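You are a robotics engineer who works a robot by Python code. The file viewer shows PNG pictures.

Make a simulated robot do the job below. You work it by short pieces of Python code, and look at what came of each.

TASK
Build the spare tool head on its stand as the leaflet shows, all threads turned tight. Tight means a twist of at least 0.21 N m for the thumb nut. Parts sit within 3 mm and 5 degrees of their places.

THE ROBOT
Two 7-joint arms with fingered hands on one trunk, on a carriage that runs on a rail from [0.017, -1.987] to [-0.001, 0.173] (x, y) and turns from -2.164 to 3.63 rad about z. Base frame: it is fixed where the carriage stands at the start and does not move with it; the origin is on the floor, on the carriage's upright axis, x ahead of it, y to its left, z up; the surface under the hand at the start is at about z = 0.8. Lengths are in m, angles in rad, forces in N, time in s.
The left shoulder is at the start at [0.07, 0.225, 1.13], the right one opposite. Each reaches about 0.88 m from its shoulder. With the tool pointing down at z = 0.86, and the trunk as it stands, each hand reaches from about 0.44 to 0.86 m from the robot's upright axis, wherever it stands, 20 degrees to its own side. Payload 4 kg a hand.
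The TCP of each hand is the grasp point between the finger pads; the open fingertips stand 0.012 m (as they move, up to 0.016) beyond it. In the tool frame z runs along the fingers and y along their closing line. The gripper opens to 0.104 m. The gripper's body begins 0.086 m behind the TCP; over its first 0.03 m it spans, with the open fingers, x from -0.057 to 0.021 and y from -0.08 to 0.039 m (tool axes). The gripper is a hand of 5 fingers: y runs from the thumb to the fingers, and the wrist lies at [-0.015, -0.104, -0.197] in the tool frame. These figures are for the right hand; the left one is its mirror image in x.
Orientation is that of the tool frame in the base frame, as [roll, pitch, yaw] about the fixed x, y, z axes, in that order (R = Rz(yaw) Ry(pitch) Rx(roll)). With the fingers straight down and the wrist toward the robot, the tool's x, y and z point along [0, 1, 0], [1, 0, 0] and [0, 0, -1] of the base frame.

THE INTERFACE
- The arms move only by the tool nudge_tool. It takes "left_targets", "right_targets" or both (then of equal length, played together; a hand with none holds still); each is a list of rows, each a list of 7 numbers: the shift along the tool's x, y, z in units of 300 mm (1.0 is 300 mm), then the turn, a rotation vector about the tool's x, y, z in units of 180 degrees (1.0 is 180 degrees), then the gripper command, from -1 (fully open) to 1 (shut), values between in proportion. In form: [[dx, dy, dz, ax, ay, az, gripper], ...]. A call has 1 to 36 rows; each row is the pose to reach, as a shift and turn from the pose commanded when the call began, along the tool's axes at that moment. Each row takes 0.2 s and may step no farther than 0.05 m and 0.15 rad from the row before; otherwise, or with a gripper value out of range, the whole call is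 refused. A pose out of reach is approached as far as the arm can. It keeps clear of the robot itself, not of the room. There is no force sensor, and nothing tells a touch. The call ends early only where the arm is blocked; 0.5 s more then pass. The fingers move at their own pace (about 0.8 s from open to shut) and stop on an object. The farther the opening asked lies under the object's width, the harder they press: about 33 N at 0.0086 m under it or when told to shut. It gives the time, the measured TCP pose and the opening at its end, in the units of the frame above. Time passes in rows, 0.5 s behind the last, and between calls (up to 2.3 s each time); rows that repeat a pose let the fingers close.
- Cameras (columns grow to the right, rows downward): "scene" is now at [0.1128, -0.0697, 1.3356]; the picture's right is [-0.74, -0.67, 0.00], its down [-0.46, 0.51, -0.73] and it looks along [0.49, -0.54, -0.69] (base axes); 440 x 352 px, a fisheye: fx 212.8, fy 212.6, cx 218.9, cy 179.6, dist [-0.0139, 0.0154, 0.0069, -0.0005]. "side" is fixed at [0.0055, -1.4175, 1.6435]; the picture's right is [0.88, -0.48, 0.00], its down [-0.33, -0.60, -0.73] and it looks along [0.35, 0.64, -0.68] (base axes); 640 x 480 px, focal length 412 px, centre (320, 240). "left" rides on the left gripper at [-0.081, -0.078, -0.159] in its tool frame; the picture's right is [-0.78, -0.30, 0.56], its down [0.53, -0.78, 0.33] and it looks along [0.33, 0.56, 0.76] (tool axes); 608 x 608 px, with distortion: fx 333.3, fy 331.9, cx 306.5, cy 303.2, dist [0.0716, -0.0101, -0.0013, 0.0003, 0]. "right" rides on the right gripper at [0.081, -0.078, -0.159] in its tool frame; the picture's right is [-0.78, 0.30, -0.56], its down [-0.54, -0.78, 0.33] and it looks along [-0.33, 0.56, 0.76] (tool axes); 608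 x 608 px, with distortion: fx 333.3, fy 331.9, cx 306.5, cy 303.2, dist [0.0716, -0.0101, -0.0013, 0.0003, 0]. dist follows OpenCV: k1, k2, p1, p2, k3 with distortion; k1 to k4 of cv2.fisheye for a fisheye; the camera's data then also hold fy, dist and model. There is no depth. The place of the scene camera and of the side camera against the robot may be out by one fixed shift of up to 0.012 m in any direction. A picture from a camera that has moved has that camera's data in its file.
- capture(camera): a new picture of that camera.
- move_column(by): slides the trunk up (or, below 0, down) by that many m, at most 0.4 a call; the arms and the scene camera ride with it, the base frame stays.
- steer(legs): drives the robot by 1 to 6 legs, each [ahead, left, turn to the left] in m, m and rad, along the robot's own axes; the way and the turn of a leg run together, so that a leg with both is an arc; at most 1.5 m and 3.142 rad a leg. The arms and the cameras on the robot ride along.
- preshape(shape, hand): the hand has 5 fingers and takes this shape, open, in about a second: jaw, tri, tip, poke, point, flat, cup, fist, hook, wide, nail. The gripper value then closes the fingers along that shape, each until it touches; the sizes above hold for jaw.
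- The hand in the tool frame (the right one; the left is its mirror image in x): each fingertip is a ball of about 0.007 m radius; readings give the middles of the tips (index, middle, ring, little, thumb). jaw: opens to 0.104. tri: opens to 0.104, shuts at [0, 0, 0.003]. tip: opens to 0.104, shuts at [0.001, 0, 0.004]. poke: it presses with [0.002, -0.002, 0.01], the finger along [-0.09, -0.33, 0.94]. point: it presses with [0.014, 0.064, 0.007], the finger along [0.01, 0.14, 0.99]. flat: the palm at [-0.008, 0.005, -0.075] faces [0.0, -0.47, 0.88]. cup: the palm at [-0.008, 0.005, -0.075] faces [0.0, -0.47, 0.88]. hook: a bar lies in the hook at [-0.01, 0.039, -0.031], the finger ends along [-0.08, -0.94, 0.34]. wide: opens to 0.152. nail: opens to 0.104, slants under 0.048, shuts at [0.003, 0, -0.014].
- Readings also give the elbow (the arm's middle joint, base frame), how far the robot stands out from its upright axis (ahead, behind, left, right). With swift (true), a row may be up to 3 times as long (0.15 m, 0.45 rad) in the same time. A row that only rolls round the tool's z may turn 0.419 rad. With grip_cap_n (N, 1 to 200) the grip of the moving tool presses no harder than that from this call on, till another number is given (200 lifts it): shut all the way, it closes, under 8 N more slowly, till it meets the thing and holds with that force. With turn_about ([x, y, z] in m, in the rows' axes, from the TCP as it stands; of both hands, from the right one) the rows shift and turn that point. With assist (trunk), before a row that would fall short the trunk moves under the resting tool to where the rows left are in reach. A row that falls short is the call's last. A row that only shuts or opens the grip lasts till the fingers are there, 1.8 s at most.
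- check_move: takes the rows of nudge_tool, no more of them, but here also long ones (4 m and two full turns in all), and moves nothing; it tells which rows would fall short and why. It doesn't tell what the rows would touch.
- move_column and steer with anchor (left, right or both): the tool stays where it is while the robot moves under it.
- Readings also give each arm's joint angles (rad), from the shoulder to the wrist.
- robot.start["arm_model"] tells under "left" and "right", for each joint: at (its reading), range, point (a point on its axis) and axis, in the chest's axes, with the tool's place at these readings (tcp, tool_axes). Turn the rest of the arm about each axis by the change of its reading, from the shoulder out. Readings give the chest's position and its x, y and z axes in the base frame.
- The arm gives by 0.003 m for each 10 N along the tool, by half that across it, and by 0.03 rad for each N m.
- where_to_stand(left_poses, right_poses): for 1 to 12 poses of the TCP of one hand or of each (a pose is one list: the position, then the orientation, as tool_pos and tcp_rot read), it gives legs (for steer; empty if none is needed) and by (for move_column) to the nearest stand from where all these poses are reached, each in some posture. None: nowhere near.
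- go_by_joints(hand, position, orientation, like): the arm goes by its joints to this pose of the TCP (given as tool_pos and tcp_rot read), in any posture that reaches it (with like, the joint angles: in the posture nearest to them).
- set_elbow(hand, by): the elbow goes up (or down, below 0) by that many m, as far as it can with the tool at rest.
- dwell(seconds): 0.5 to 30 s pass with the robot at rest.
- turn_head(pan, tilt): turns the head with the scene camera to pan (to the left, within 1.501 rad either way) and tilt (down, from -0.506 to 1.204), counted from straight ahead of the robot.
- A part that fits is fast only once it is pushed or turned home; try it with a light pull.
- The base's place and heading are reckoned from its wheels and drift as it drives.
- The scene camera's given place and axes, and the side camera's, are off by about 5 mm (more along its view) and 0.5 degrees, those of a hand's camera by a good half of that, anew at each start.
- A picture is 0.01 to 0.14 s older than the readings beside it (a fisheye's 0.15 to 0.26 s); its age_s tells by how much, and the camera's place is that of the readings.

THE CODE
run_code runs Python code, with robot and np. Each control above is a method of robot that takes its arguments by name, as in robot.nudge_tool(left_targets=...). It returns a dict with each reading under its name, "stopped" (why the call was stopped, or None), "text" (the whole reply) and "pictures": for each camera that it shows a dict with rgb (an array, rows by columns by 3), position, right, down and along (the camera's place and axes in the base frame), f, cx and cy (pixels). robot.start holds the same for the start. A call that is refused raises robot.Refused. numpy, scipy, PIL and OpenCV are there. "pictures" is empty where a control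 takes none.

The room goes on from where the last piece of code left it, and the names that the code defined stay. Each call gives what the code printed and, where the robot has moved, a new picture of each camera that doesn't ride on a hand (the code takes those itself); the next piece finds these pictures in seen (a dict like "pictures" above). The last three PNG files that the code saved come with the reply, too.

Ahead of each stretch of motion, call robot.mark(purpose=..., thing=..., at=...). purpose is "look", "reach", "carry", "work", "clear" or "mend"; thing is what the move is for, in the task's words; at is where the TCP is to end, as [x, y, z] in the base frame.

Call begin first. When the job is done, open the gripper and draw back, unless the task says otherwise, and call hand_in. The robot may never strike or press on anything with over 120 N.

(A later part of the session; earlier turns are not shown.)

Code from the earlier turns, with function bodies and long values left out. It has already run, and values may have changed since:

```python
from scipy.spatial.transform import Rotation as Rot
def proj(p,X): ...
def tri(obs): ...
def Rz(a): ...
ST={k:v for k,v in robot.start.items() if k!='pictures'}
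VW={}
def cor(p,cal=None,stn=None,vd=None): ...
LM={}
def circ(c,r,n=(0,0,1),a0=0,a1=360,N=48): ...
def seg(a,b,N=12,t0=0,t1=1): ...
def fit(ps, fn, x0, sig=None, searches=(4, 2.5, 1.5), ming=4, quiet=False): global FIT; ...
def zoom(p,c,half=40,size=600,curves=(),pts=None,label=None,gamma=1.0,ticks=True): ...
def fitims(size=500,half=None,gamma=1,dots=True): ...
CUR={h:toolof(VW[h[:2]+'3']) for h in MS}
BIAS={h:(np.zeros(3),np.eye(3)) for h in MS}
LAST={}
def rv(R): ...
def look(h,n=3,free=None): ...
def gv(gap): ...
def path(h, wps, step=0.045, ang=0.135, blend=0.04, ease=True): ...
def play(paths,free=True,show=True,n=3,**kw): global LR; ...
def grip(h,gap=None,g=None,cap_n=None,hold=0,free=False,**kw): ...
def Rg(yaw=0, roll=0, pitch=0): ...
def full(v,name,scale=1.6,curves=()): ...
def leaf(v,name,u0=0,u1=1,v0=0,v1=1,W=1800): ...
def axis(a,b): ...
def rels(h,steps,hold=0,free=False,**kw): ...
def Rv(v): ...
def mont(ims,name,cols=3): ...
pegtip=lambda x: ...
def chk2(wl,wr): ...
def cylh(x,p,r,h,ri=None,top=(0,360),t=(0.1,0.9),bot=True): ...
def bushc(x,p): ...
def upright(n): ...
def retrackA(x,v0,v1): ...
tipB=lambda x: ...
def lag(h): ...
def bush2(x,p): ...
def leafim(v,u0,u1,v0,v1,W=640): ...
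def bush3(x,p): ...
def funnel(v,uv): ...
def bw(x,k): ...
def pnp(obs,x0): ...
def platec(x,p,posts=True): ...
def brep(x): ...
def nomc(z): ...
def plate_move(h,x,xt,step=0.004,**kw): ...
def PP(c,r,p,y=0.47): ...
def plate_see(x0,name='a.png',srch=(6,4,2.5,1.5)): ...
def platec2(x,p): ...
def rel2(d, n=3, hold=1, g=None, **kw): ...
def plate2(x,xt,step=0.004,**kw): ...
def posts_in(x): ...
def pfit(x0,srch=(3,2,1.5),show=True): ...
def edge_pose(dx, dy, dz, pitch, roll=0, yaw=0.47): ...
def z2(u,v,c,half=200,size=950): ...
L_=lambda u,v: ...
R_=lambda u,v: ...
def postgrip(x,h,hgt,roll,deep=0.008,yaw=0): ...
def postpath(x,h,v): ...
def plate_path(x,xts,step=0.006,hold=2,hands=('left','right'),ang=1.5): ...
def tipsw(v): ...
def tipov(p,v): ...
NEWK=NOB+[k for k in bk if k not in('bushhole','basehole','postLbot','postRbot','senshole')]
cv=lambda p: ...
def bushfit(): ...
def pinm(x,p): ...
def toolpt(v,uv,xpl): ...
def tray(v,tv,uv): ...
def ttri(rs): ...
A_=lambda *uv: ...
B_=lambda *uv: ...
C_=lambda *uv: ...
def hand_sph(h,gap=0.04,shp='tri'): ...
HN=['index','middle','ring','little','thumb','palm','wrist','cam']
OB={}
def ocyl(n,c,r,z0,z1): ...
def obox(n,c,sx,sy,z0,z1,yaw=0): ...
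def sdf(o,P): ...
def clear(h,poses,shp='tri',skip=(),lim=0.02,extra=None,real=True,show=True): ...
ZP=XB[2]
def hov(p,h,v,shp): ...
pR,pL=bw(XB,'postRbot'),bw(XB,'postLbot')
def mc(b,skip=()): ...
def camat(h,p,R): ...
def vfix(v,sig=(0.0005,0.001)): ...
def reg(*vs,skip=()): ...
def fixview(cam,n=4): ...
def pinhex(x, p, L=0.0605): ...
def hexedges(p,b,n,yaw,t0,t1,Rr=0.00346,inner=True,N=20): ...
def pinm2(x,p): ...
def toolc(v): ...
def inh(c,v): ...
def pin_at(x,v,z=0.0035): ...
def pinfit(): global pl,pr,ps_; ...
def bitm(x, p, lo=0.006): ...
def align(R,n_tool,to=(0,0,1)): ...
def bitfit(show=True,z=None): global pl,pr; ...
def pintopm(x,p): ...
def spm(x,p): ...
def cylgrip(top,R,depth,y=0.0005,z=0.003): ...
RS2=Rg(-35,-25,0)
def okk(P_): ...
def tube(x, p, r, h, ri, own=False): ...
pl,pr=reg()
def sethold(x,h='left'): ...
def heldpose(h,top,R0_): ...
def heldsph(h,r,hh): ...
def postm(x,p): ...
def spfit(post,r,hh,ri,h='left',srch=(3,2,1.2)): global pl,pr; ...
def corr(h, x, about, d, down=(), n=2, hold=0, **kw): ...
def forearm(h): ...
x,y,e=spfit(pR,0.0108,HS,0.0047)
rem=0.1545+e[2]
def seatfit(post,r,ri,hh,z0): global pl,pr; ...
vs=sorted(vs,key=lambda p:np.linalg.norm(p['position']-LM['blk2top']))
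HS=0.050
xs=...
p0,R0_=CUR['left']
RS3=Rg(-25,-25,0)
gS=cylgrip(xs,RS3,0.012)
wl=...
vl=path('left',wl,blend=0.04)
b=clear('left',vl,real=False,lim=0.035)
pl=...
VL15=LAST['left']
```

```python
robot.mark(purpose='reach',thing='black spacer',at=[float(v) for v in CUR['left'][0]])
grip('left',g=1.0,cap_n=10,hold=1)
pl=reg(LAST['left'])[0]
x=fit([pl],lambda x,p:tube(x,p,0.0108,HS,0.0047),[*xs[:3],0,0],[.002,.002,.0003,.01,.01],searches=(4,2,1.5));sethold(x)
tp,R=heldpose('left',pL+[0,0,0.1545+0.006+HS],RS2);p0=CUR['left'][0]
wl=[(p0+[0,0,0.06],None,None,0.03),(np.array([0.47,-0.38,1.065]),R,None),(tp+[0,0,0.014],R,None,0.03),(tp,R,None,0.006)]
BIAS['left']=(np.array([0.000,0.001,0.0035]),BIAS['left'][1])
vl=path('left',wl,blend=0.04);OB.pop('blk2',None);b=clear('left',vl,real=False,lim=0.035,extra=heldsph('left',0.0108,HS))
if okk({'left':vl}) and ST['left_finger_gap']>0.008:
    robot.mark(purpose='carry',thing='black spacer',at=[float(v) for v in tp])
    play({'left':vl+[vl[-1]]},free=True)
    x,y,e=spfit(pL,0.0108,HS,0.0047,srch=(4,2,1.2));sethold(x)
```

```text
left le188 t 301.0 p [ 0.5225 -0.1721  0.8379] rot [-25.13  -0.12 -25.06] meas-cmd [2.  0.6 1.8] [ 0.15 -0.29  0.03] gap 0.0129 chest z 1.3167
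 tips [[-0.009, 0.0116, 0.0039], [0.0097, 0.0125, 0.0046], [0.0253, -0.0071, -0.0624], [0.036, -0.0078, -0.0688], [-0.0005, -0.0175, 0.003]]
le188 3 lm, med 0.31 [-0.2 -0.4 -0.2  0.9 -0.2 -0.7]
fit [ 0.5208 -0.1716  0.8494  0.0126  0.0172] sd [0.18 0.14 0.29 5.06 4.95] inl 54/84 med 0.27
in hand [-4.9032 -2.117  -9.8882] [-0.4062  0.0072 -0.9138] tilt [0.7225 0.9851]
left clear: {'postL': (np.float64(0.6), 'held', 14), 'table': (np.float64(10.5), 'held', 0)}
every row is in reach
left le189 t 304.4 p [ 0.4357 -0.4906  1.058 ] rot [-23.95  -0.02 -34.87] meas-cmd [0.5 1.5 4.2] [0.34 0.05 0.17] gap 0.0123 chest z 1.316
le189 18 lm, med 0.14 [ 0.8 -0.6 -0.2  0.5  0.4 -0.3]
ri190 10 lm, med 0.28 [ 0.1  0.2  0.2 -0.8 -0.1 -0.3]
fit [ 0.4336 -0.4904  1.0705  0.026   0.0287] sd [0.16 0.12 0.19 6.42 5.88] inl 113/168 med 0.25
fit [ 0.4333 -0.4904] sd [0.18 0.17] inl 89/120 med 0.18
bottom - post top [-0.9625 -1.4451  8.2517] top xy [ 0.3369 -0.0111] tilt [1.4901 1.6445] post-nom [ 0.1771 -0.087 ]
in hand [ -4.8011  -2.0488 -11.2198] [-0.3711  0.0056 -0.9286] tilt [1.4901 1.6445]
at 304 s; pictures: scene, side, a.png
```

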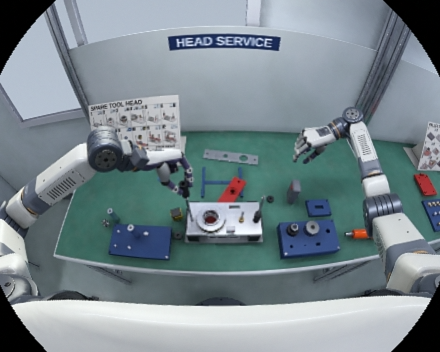

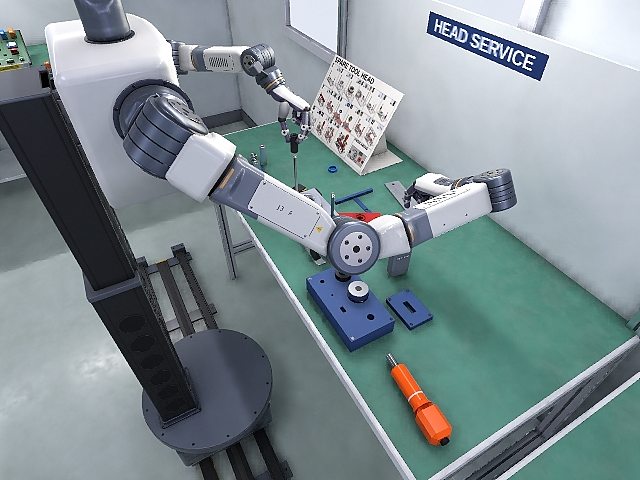

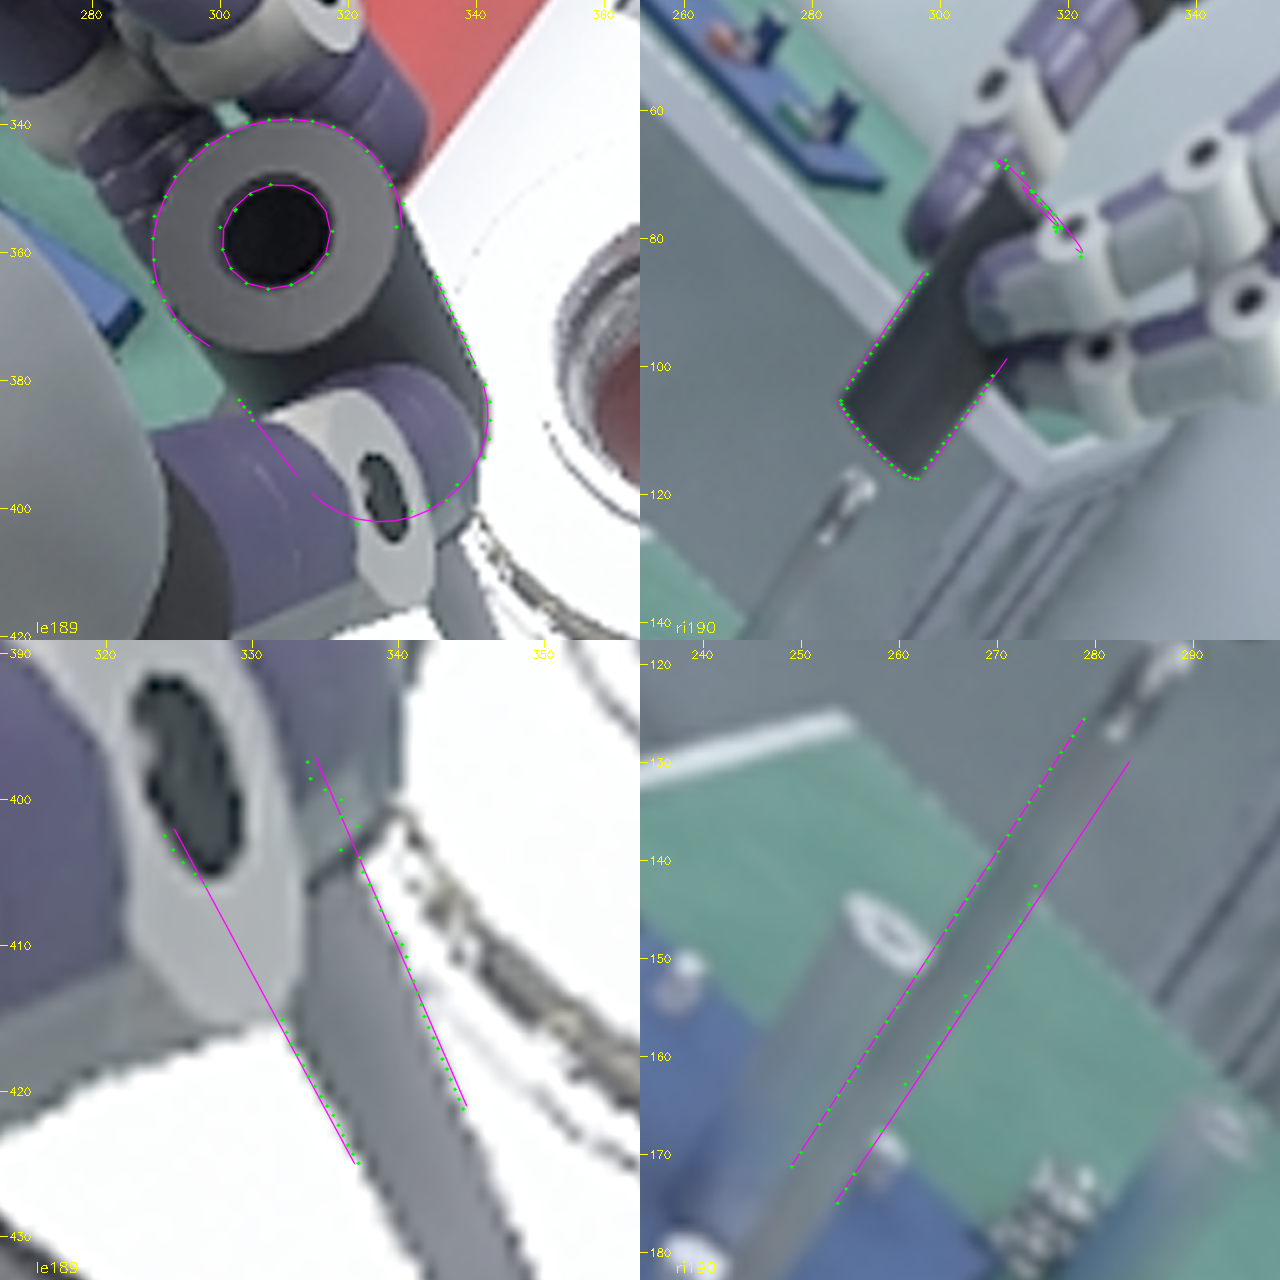

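```python
robot.mark(purpose='carry',thing='black spacer',at=[float(v) for v in CUR['left'][0]+[0,0,-0.016]])
corr('left',x,x[:3]-axis(x[3],x[4])*HS,[-e[0],-e[1],-0.005],[((0,0,-0.012),4)])
x,y,e=spfit(pL,0.0108,HS,0.0047);sethold(x)
dz=-(0.1545+e[2]);clear('left',[(CUR['left'][0]+[0,0,dz*t],CUR['left'][1],gv(g_)) for t in(0.6,0.8,1.0) for g_ in(0.038,)],lim=0.04)
C=hand_sph('left',0.014);P=CUR['left'][0]+[0,0,dz]+C[:,:3]@CUR['left'][1].T;d=sdf(OB['postL'],P)-C[:,3];print({HN[i]:round(d[C[:,4]==i].min()*1000,1) for i in range(8)});d=sdf(OB['ring'],P)-C[:,3];print(d.min())
```

```text
left le191 t 306.0 p [ 0.4343 -0.4917  1.0384] rot [-21.94  -0.52 -34.94] meas-cmd [-0.8  0.1  1.6] [ 0.05 -0.02  0.12] gap 0.0119 chest z 1.316
le191 18 lm, med 0.23 [-0.7 -0.5 -0.9  0.6 -1.2  0.3]
ri192 12 lm, med 0.35 [ 0.1  0.2  0.1 -0.7 -0.  -0.3]
fit [ 0.4326 -0.4901  1.0522 -0.0072  0.0154] sd [0.18 0.13 0.22 6.11 5.26] inl 103/168 med 0.24
fit [ 0.4333 -0.4907] sd [0.2  0.16] inl 93/120 med 0.23
bottom - post top [ -0.3404  -0.1977 -10.0502] top xy [-0.7008  0.5698] tilt [-0.413   0.8797] post-nom [ 0.1861 -0.3941]
in hand [ -4.9452  -2.4978 -11.5629] [-0.3649 -0.0047 -0.931 ] tilt [-0.413   0.8797]
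left clear: {'ring': (np.float64(1.0), 'middle', 2), 'ring2': (np.float64(4.6), 'index', 2), 'postL': (np.float64(11.2), 'palm', 1), 'base': (np.float64(22.4), 'middle', 2)}
{'index': np.float64(7.9), 'middle': np.float64(6.1), 'ring': np.float64(28.0), 'little': np.float64(43.7), 'thumb': np.float64(1.7), 'palm': np.float64(11.2), 'wrist': np.float64(63.5), 'cam': np.float64(90.2)}
0.0019941747892730016
at 306 s; pictures: scene, side, a.png
```

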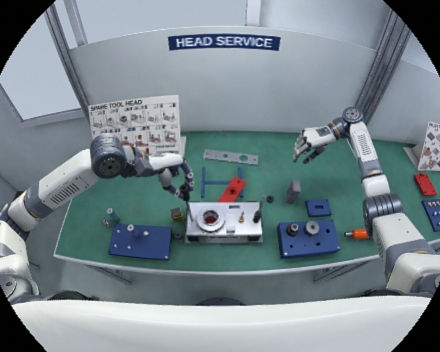

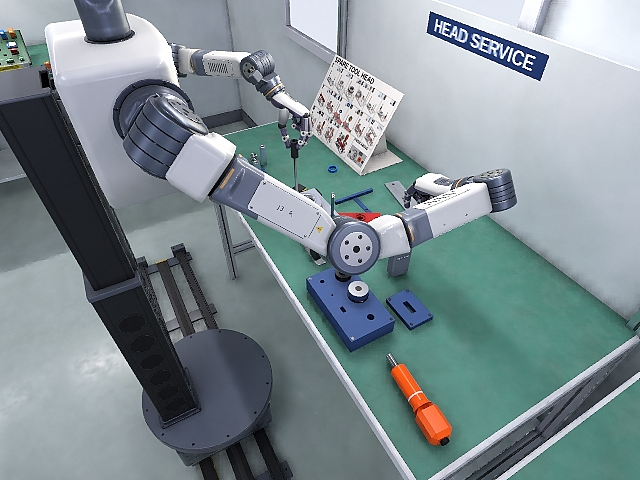

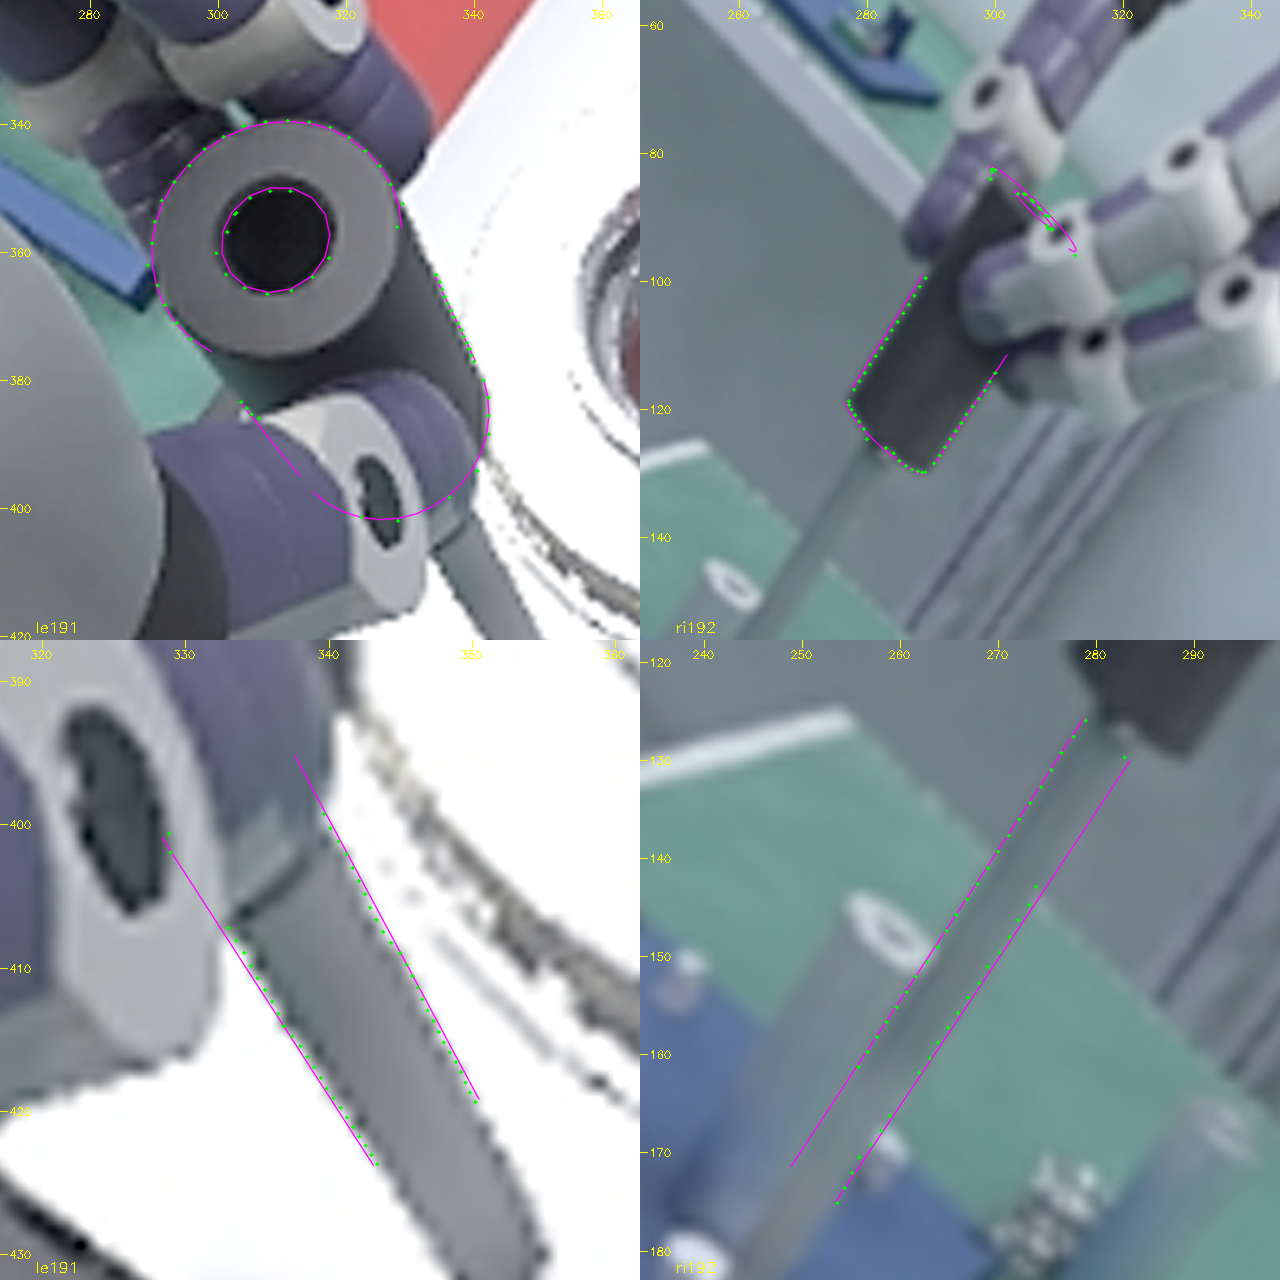

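```python
rem=0.1545+e[2]-0.006
robot.mark(purpose='carry',thing='black spacer',at=[float(v) for v in CUR['left'][0]-[0,0,rem]])
x2=x.copy();x2[3:5]*=0.5
corr('left',x2,x[:3]-axis(x[3],x[4])*HS,[0.0002,0.0001,-0.012],[((0,0,-0.028),3),((0,0,-(rem-0.048)),6),((0,0,-0.008),2)])
clear('left',[(CUR['left'][0],CUR['left'][1],gv(0.038))])
robot.mark(purpose='clear',thing='black spacer',at=[float(v) for v in CUR['left'][0]])
grip('left',gap=0.038,free=True)
x=seatfit(pL,0.0108,0.0047,HS,ZP);ocyl('blkL',pL,0.0108,ZP,ZP+HS)
p=cor('le140');full('le140','b.png',3);full(LAST['right'],'c.png',3)
```

```text
left le193 t 309.0 p [ 0.4358 -0.4907  0.9023] rot [-21.45  -0.34 -34.93] meas-cmd [0.3 1.3 4. ] [ 0.11 -0.37  0.13] gap 0.0115 chest z 1.3138
left clear: {'ring': (np.float64(7.1), 'middle', 0), 'ring2': (np.float64(10.0), 'index', 0), 'postL': (np.float64(12.3), 'palm', 0)}
left le194 t 310.5 p [ 0.4359 -0.4908  0.9026] rot [-21.45  -0.35 -34.94] meas-cmd [0.4 1.2 4.2] [ 0.11 -0.37  0.12] gap 0.0377 chest z 1.3138
 tips [[-0.0072, 0.026, 0.0039], [0.0086, 0.0269, 0.0042], [0.0247, -0.0063, -0.0565], [0.0363, -0.0083, -0.0634], [0.0002, -0.0271, 0.0026]]
le194 16 lm, med 0.13 [ 0.9  0.1  1.1 -0.6  0.3 -0.3]
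ri195 11 lm, med 0.32 [-0.1  0.1  0.2 -0.8  0.1 -0.7]
fit [ 0.4338 -0.4906  0.9076] sd [0.16 0.11 0.29] inl 93/148 med 0.32
top above plate 49.865721196563854 [ 0.6882 -0.3151]
at 311 s; pictures: scene, side, a.png, b.png, c.png
```

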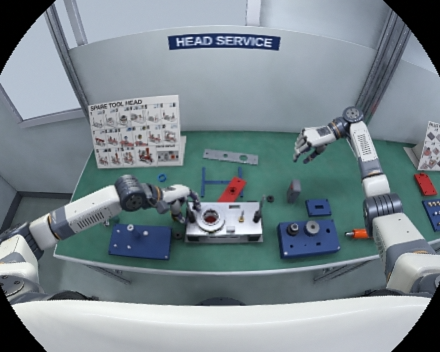

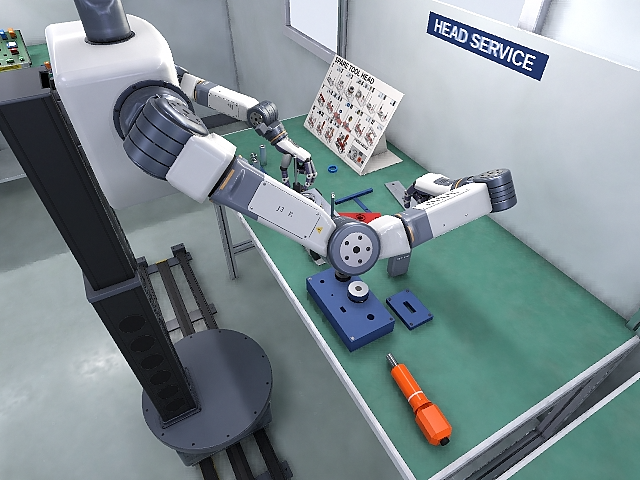

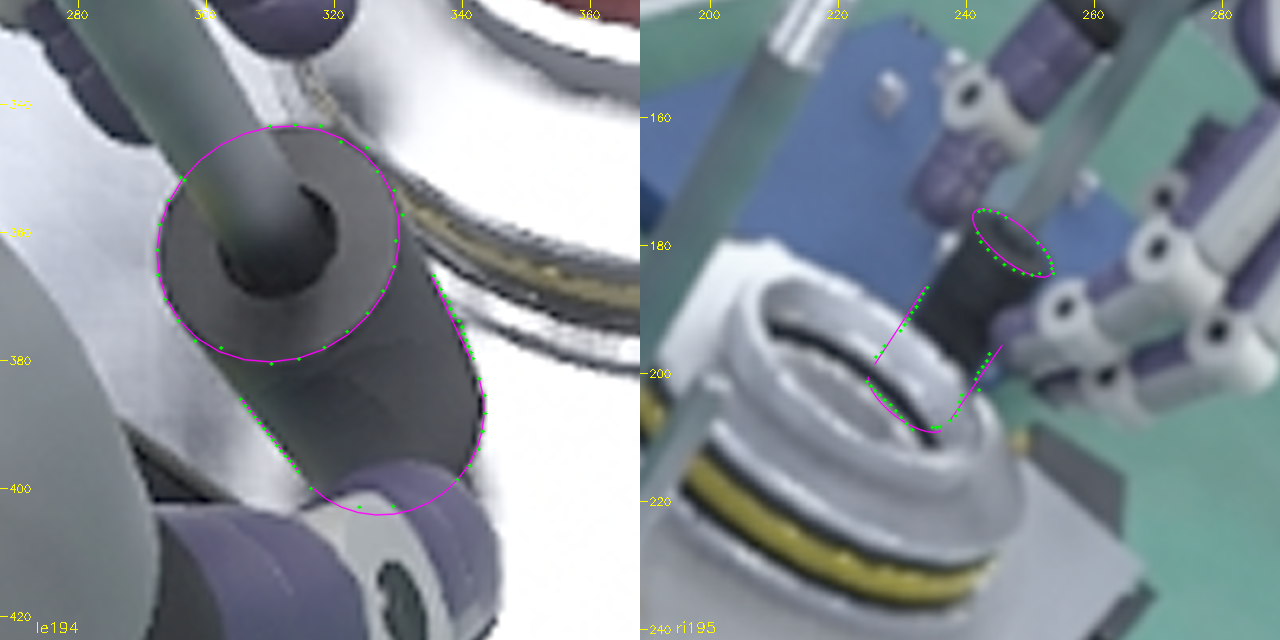

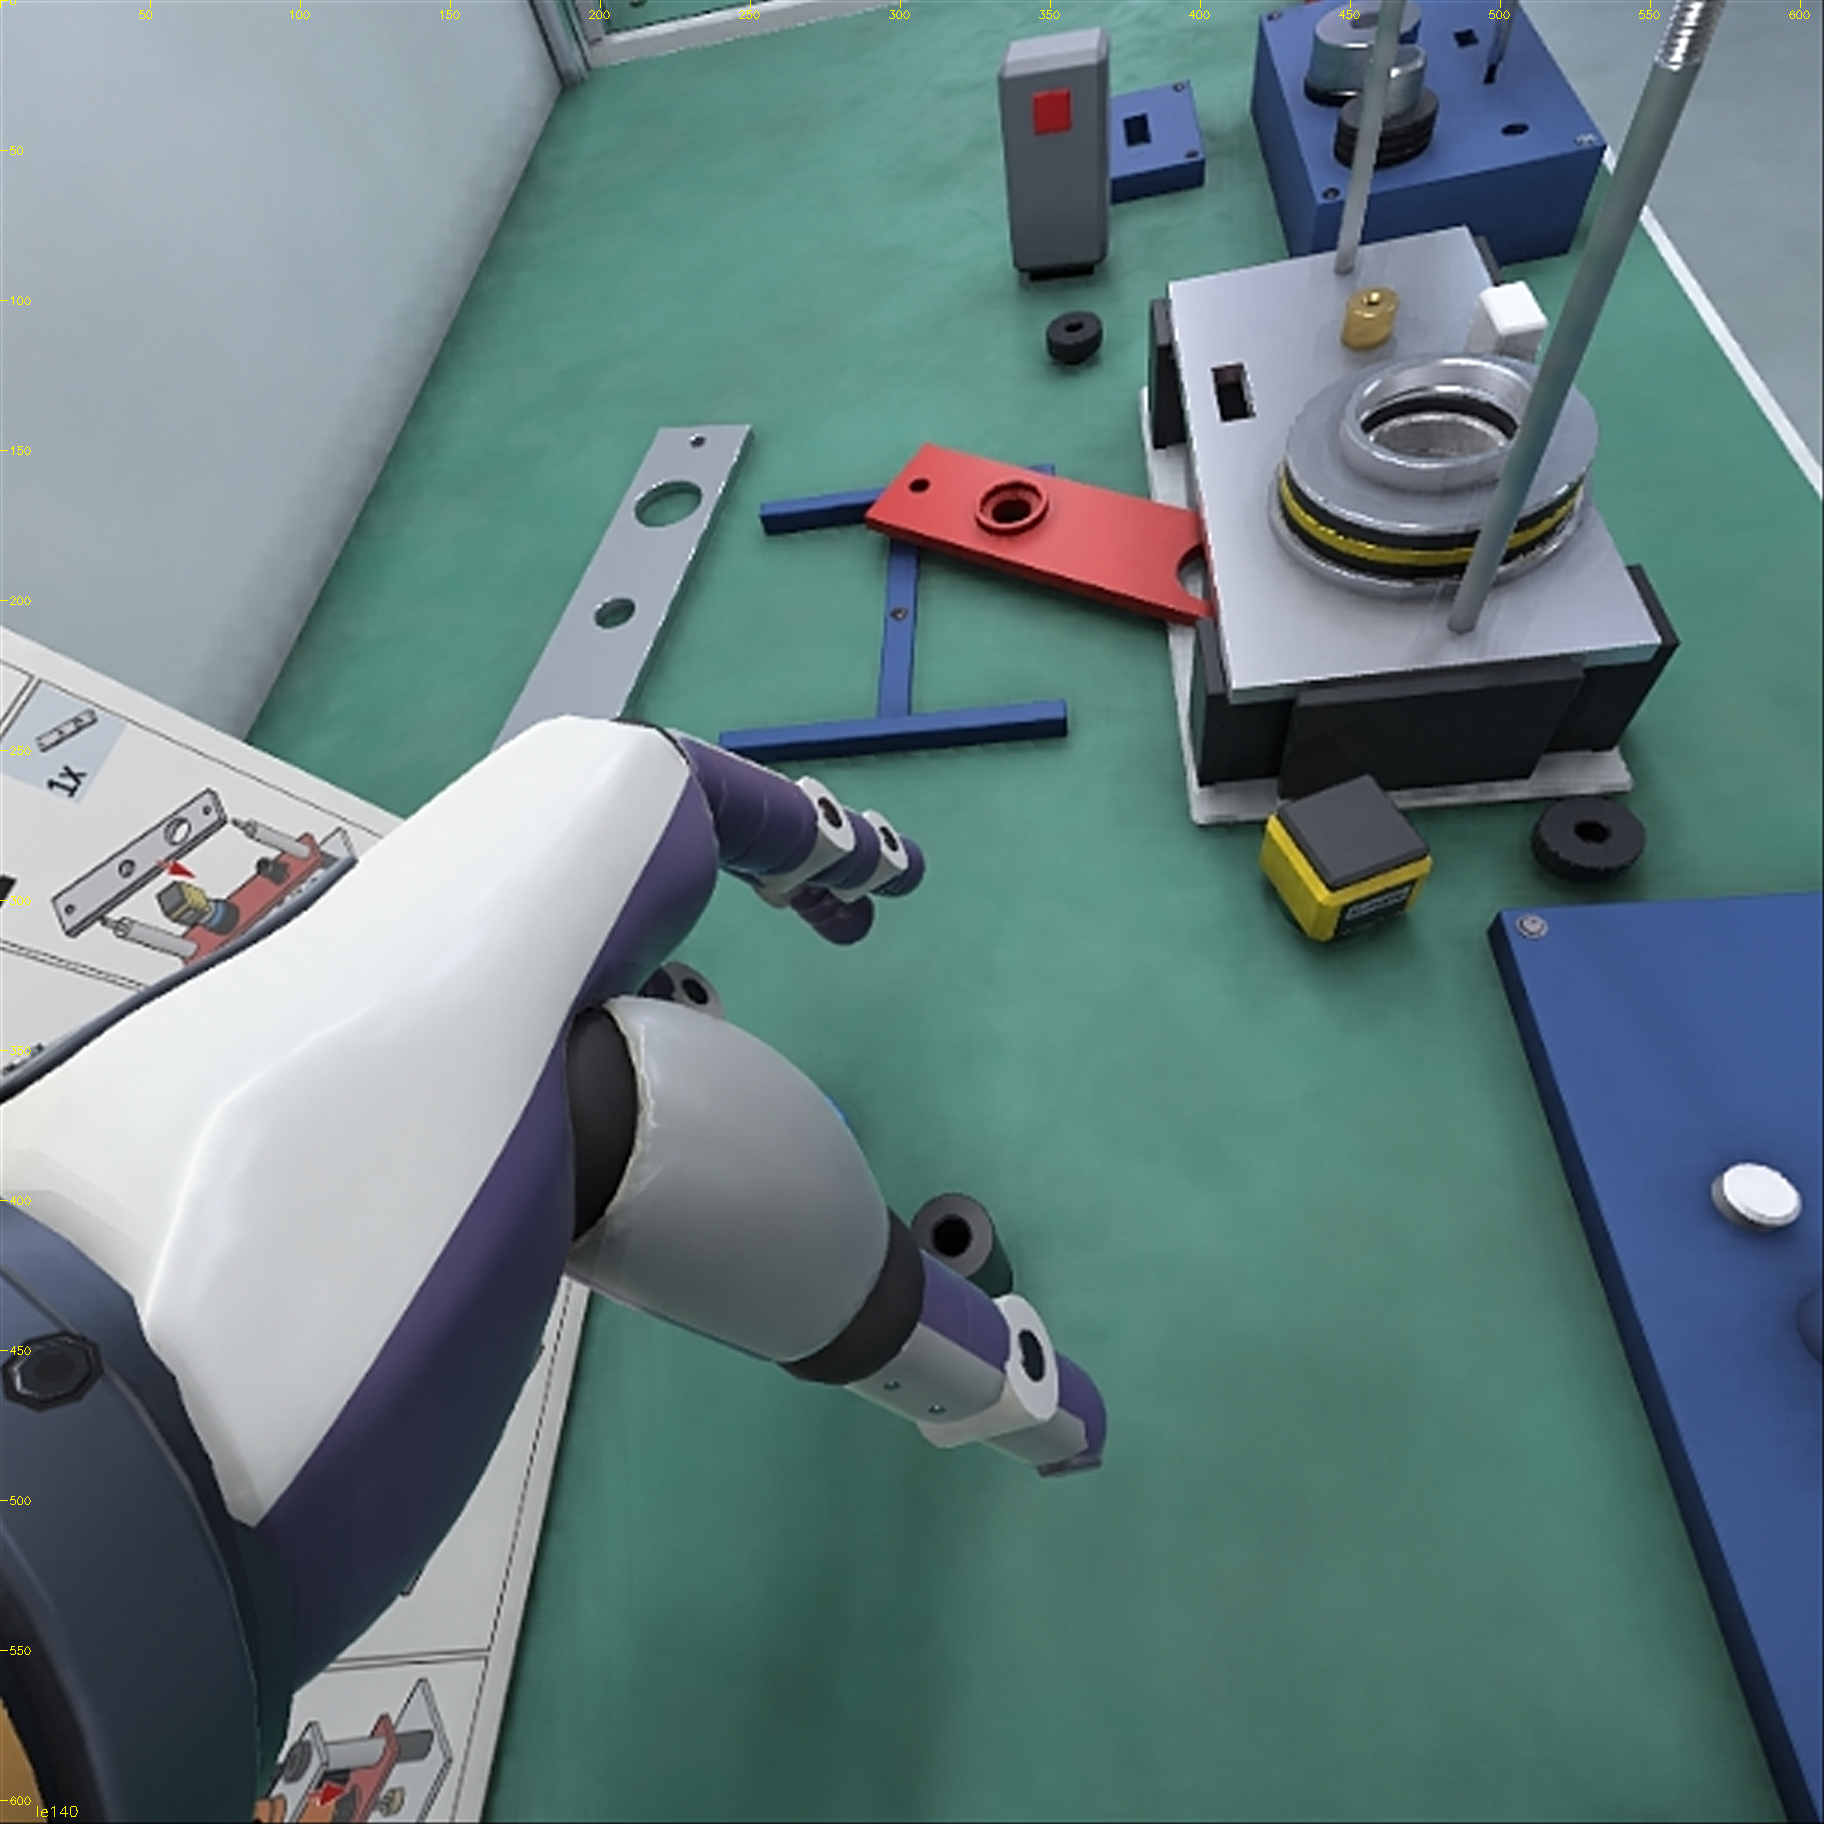

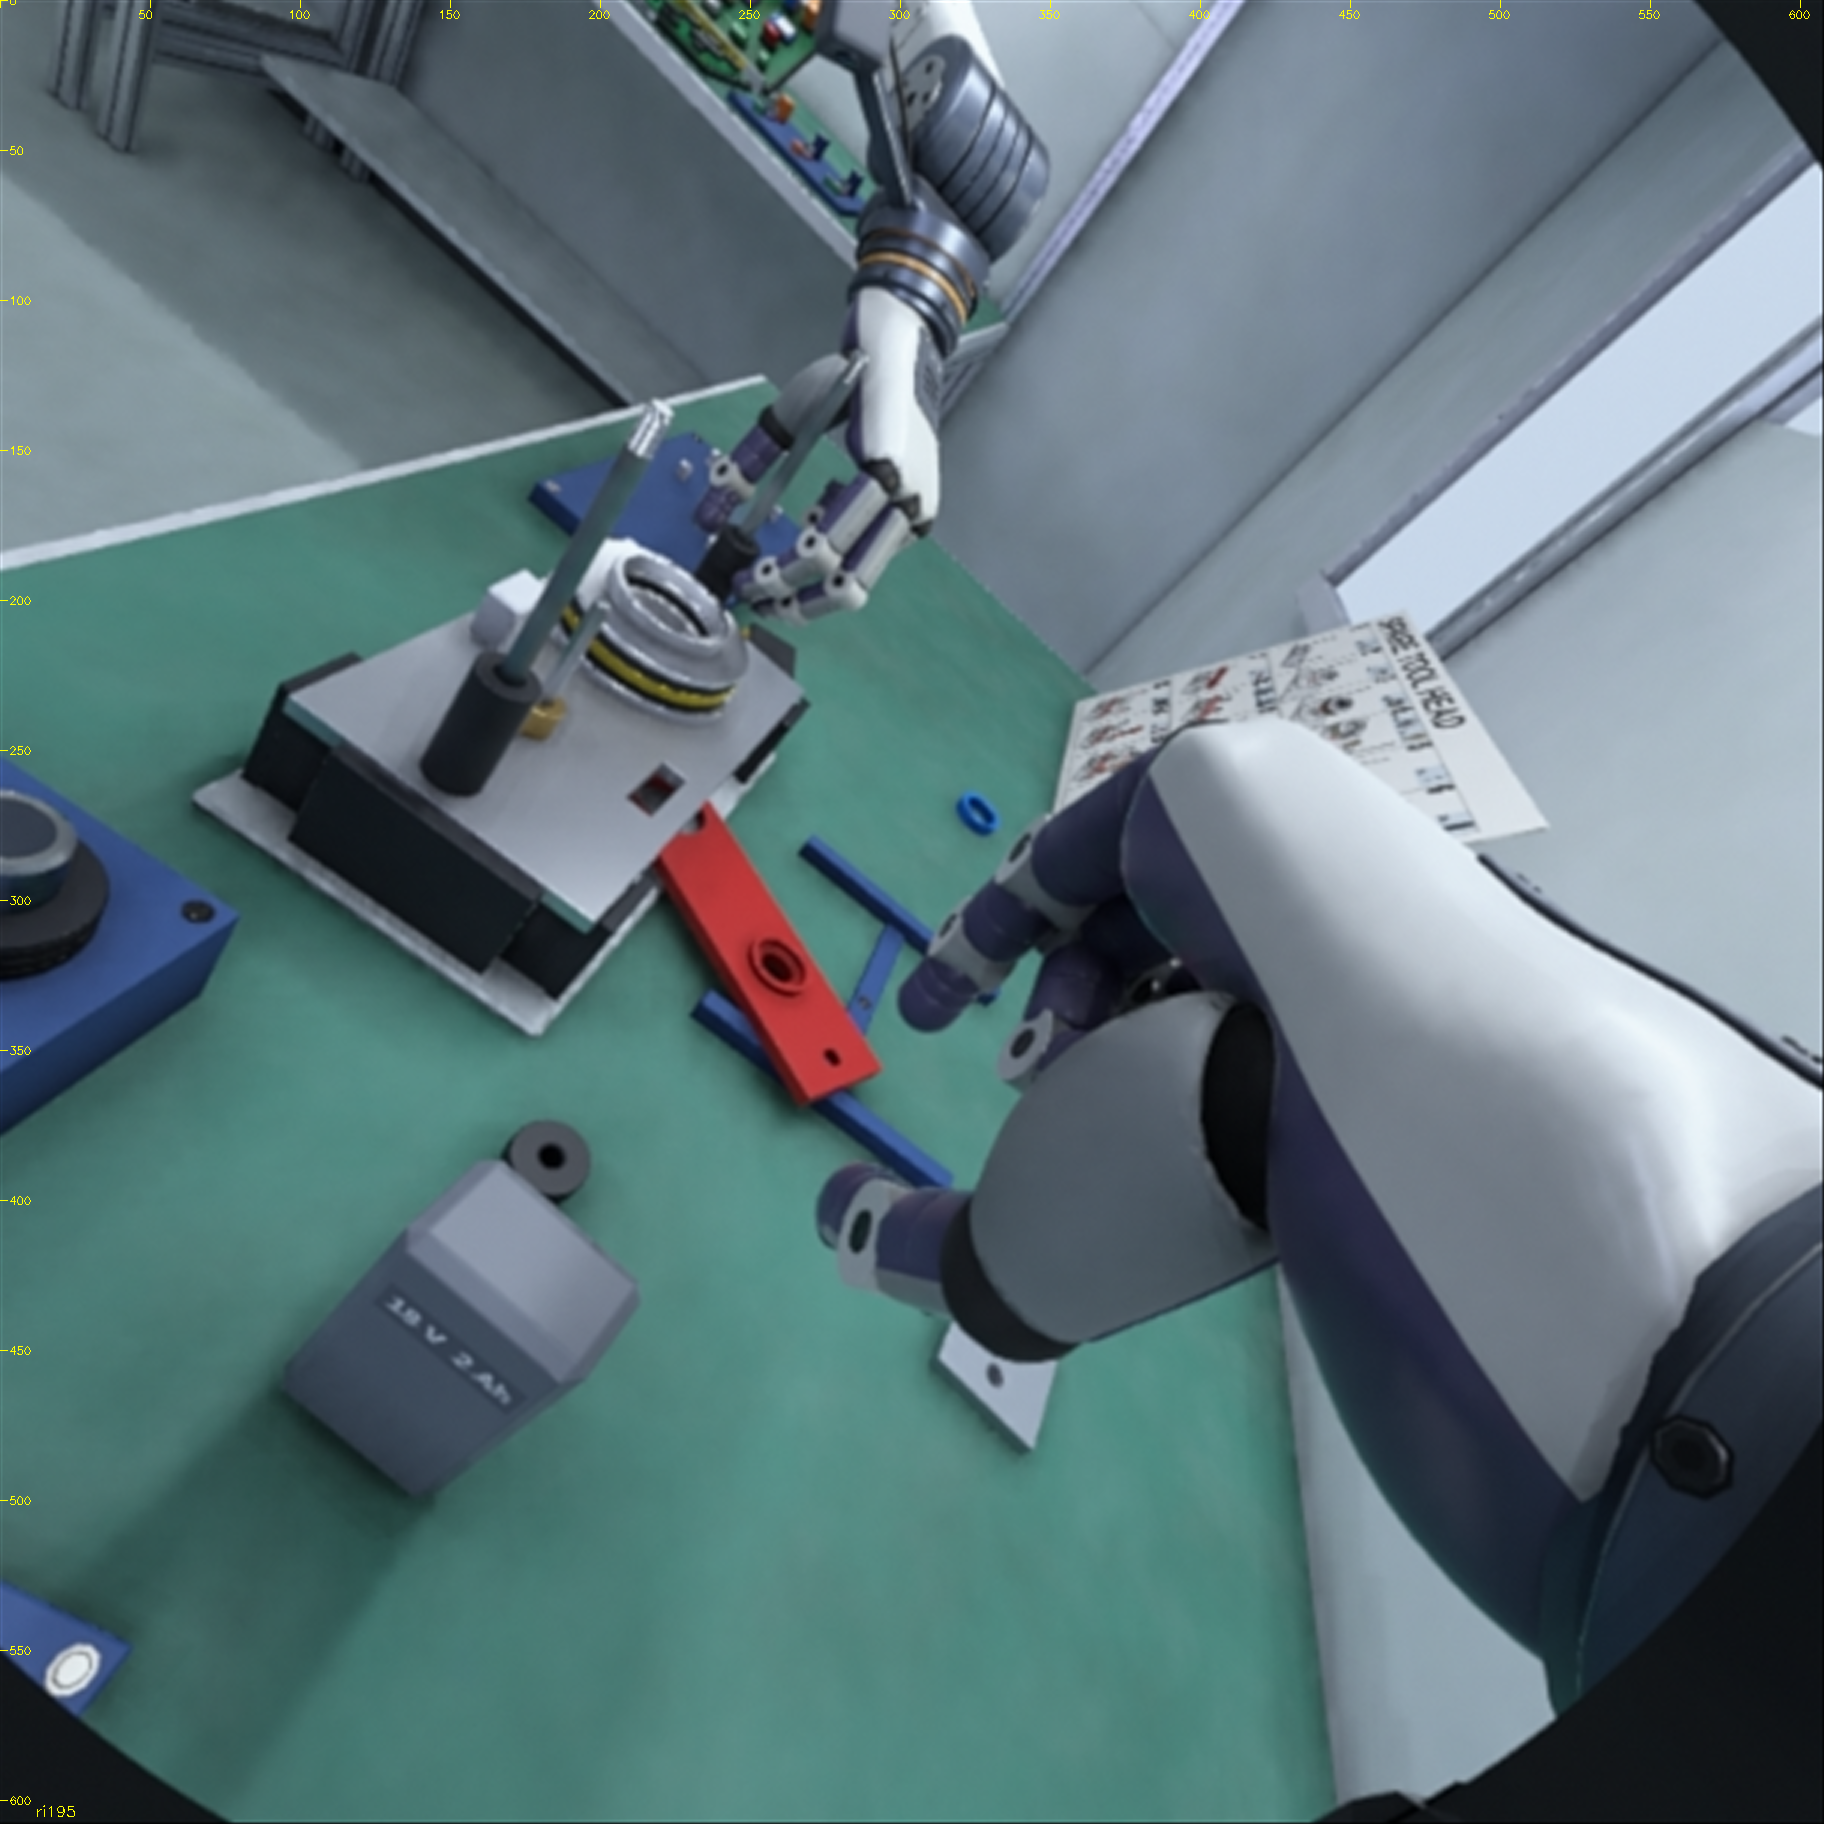

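```python
NEWK=[k for k in NEWK if k not in('blk1top','blk2top')]
def rw(x,q): return x[:3]+np.asarray(q)@Rv(x[3:6]).T
def redm(x,p,full_=False,dims=None):
    W,L,rb,rs,hs,T=dims if dims is not None else x[6:12];R=Rv(x[3:6]);n=R[:,2];y1=L/2 if full_ else 0.02
    o=[seg(rw(x,[s*W/2,-L/2,0]),rw(x,[s*W/2,y1,0]),24,0.03,0.97) for s in(1,-1)]+[seg(rw(x,[-W/2,-L/2,0]),rw(x,[W/2,-L/2,0]),10,0.08,0.92)]
    o+=[circ(rw(x,[0,-0.1062,0]),0.0046,n,N=14),circ(rw(x,[0,-0.0562,hs]),rs,n,N=24)]
    if full_ or p['name'] in('le108','le110'): o+=[circ(rw(x,[0,0.0441,0]),rb,n,N=30)]
    if full_: o+=[seg(rw(x,[-W/2,L/2,0]),rw(x,[W/2,L/2,0]),10,0.08,0.92),circ(rw(x,[0,0.1062,0]),0.0046,n,N=14)]
    v=R.T@(p['position']-x[:3])
    for s in(1,-1):
        if s*v[0]>W/2+0.06: o.append(seg(rw(x,[s*W/2,-L/2,-T]),rw(x,[s*W/2,y1,-T]),24,0.03,0.97))
    return o
p1,p2,p3=cor('le140'),cor('ri195'),cor('le108')
h1=tri([(p1,np.array([306.,161.7])),(p2,np.array([277.3,352.3])),(p3,np.array([362.,266.]))]);s1=tri([(p1,np.array([337.3,168.7])),(p2,np.array([260.,321.5])),(p3,np.array([357.,291.5]))]);print(h1,s1)
d=s1[0]-h1[0];yw=np.degrees(np.arctan2(d[1],d[0]))-90;print(yw)
x0=np.r_[h1[0]+0.1062*Rz(yw)@[0,1,-0.03],Rot.from_euler('xyz',[-1.7,0,yw],degrees=True).as_rotvec(),0.054,0.24,0.016,0.014,0.004,0.008]
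xr=fit([p1,p2,p3,cor('le191'),cor('le110'),cor('ri109')],redm,x0,[.004]*3+[.05]*3+[.004,.008,.003,.003,.002,.002],searches=(6,4,2,1.5));mont(fitims(640,gamma=0.8),'a.png')
print(Rot.from_rotvec(xr[3:6]).as_euler('xyz',degrees=True));W_,L_r=xr[6:8]
for q in [(-1,-1),(1,-1),(-1,1),(1,1)]: print(q,rw(xr,[q[0]*W_/2,q[1]*L_r/2,0]))
print(LM['Hscrew'],LM['Hend'])
```

```text
(array([ 0.621 , -0.6565,  0.8193]), [[0.3, -0.1], [0.0, 0.2], [-0.2, -0.2]]) (array([ 0.5777, -0.6301,  0.8212]), [[-0.4, -0.0], [-0.1, -0.1], [0.0, 0.2]])
58.634087849869616
fit [ 0.5296 -0.6019  0.817  -0.0344  0.016   1.0328  0.054   0.2406  0.0184  0.0146  0.003   0.0001] sd [0.13 0.11 0.16 2.73 3.32 1.32 0.15 0.5  0.17 0.14 0.22 0.21] inl 574/708 med 0.12
[-1.2055  1.6935 59.1646]
(-1, -1) [ 0.6191 -0.6866  0.8204]
(1, -1) [ 0.6467 -0.6403  0.8188]
(-1, 1) [ 0.4124 -0.5634  0.8153]
(1, 1) [ 0.4401 -0.5171  0.8137]
[ 0.6301 -0.5905  0.8028] [ 0.7016 -0.514   0.8098]
at 311 s; pictures: a.png
```

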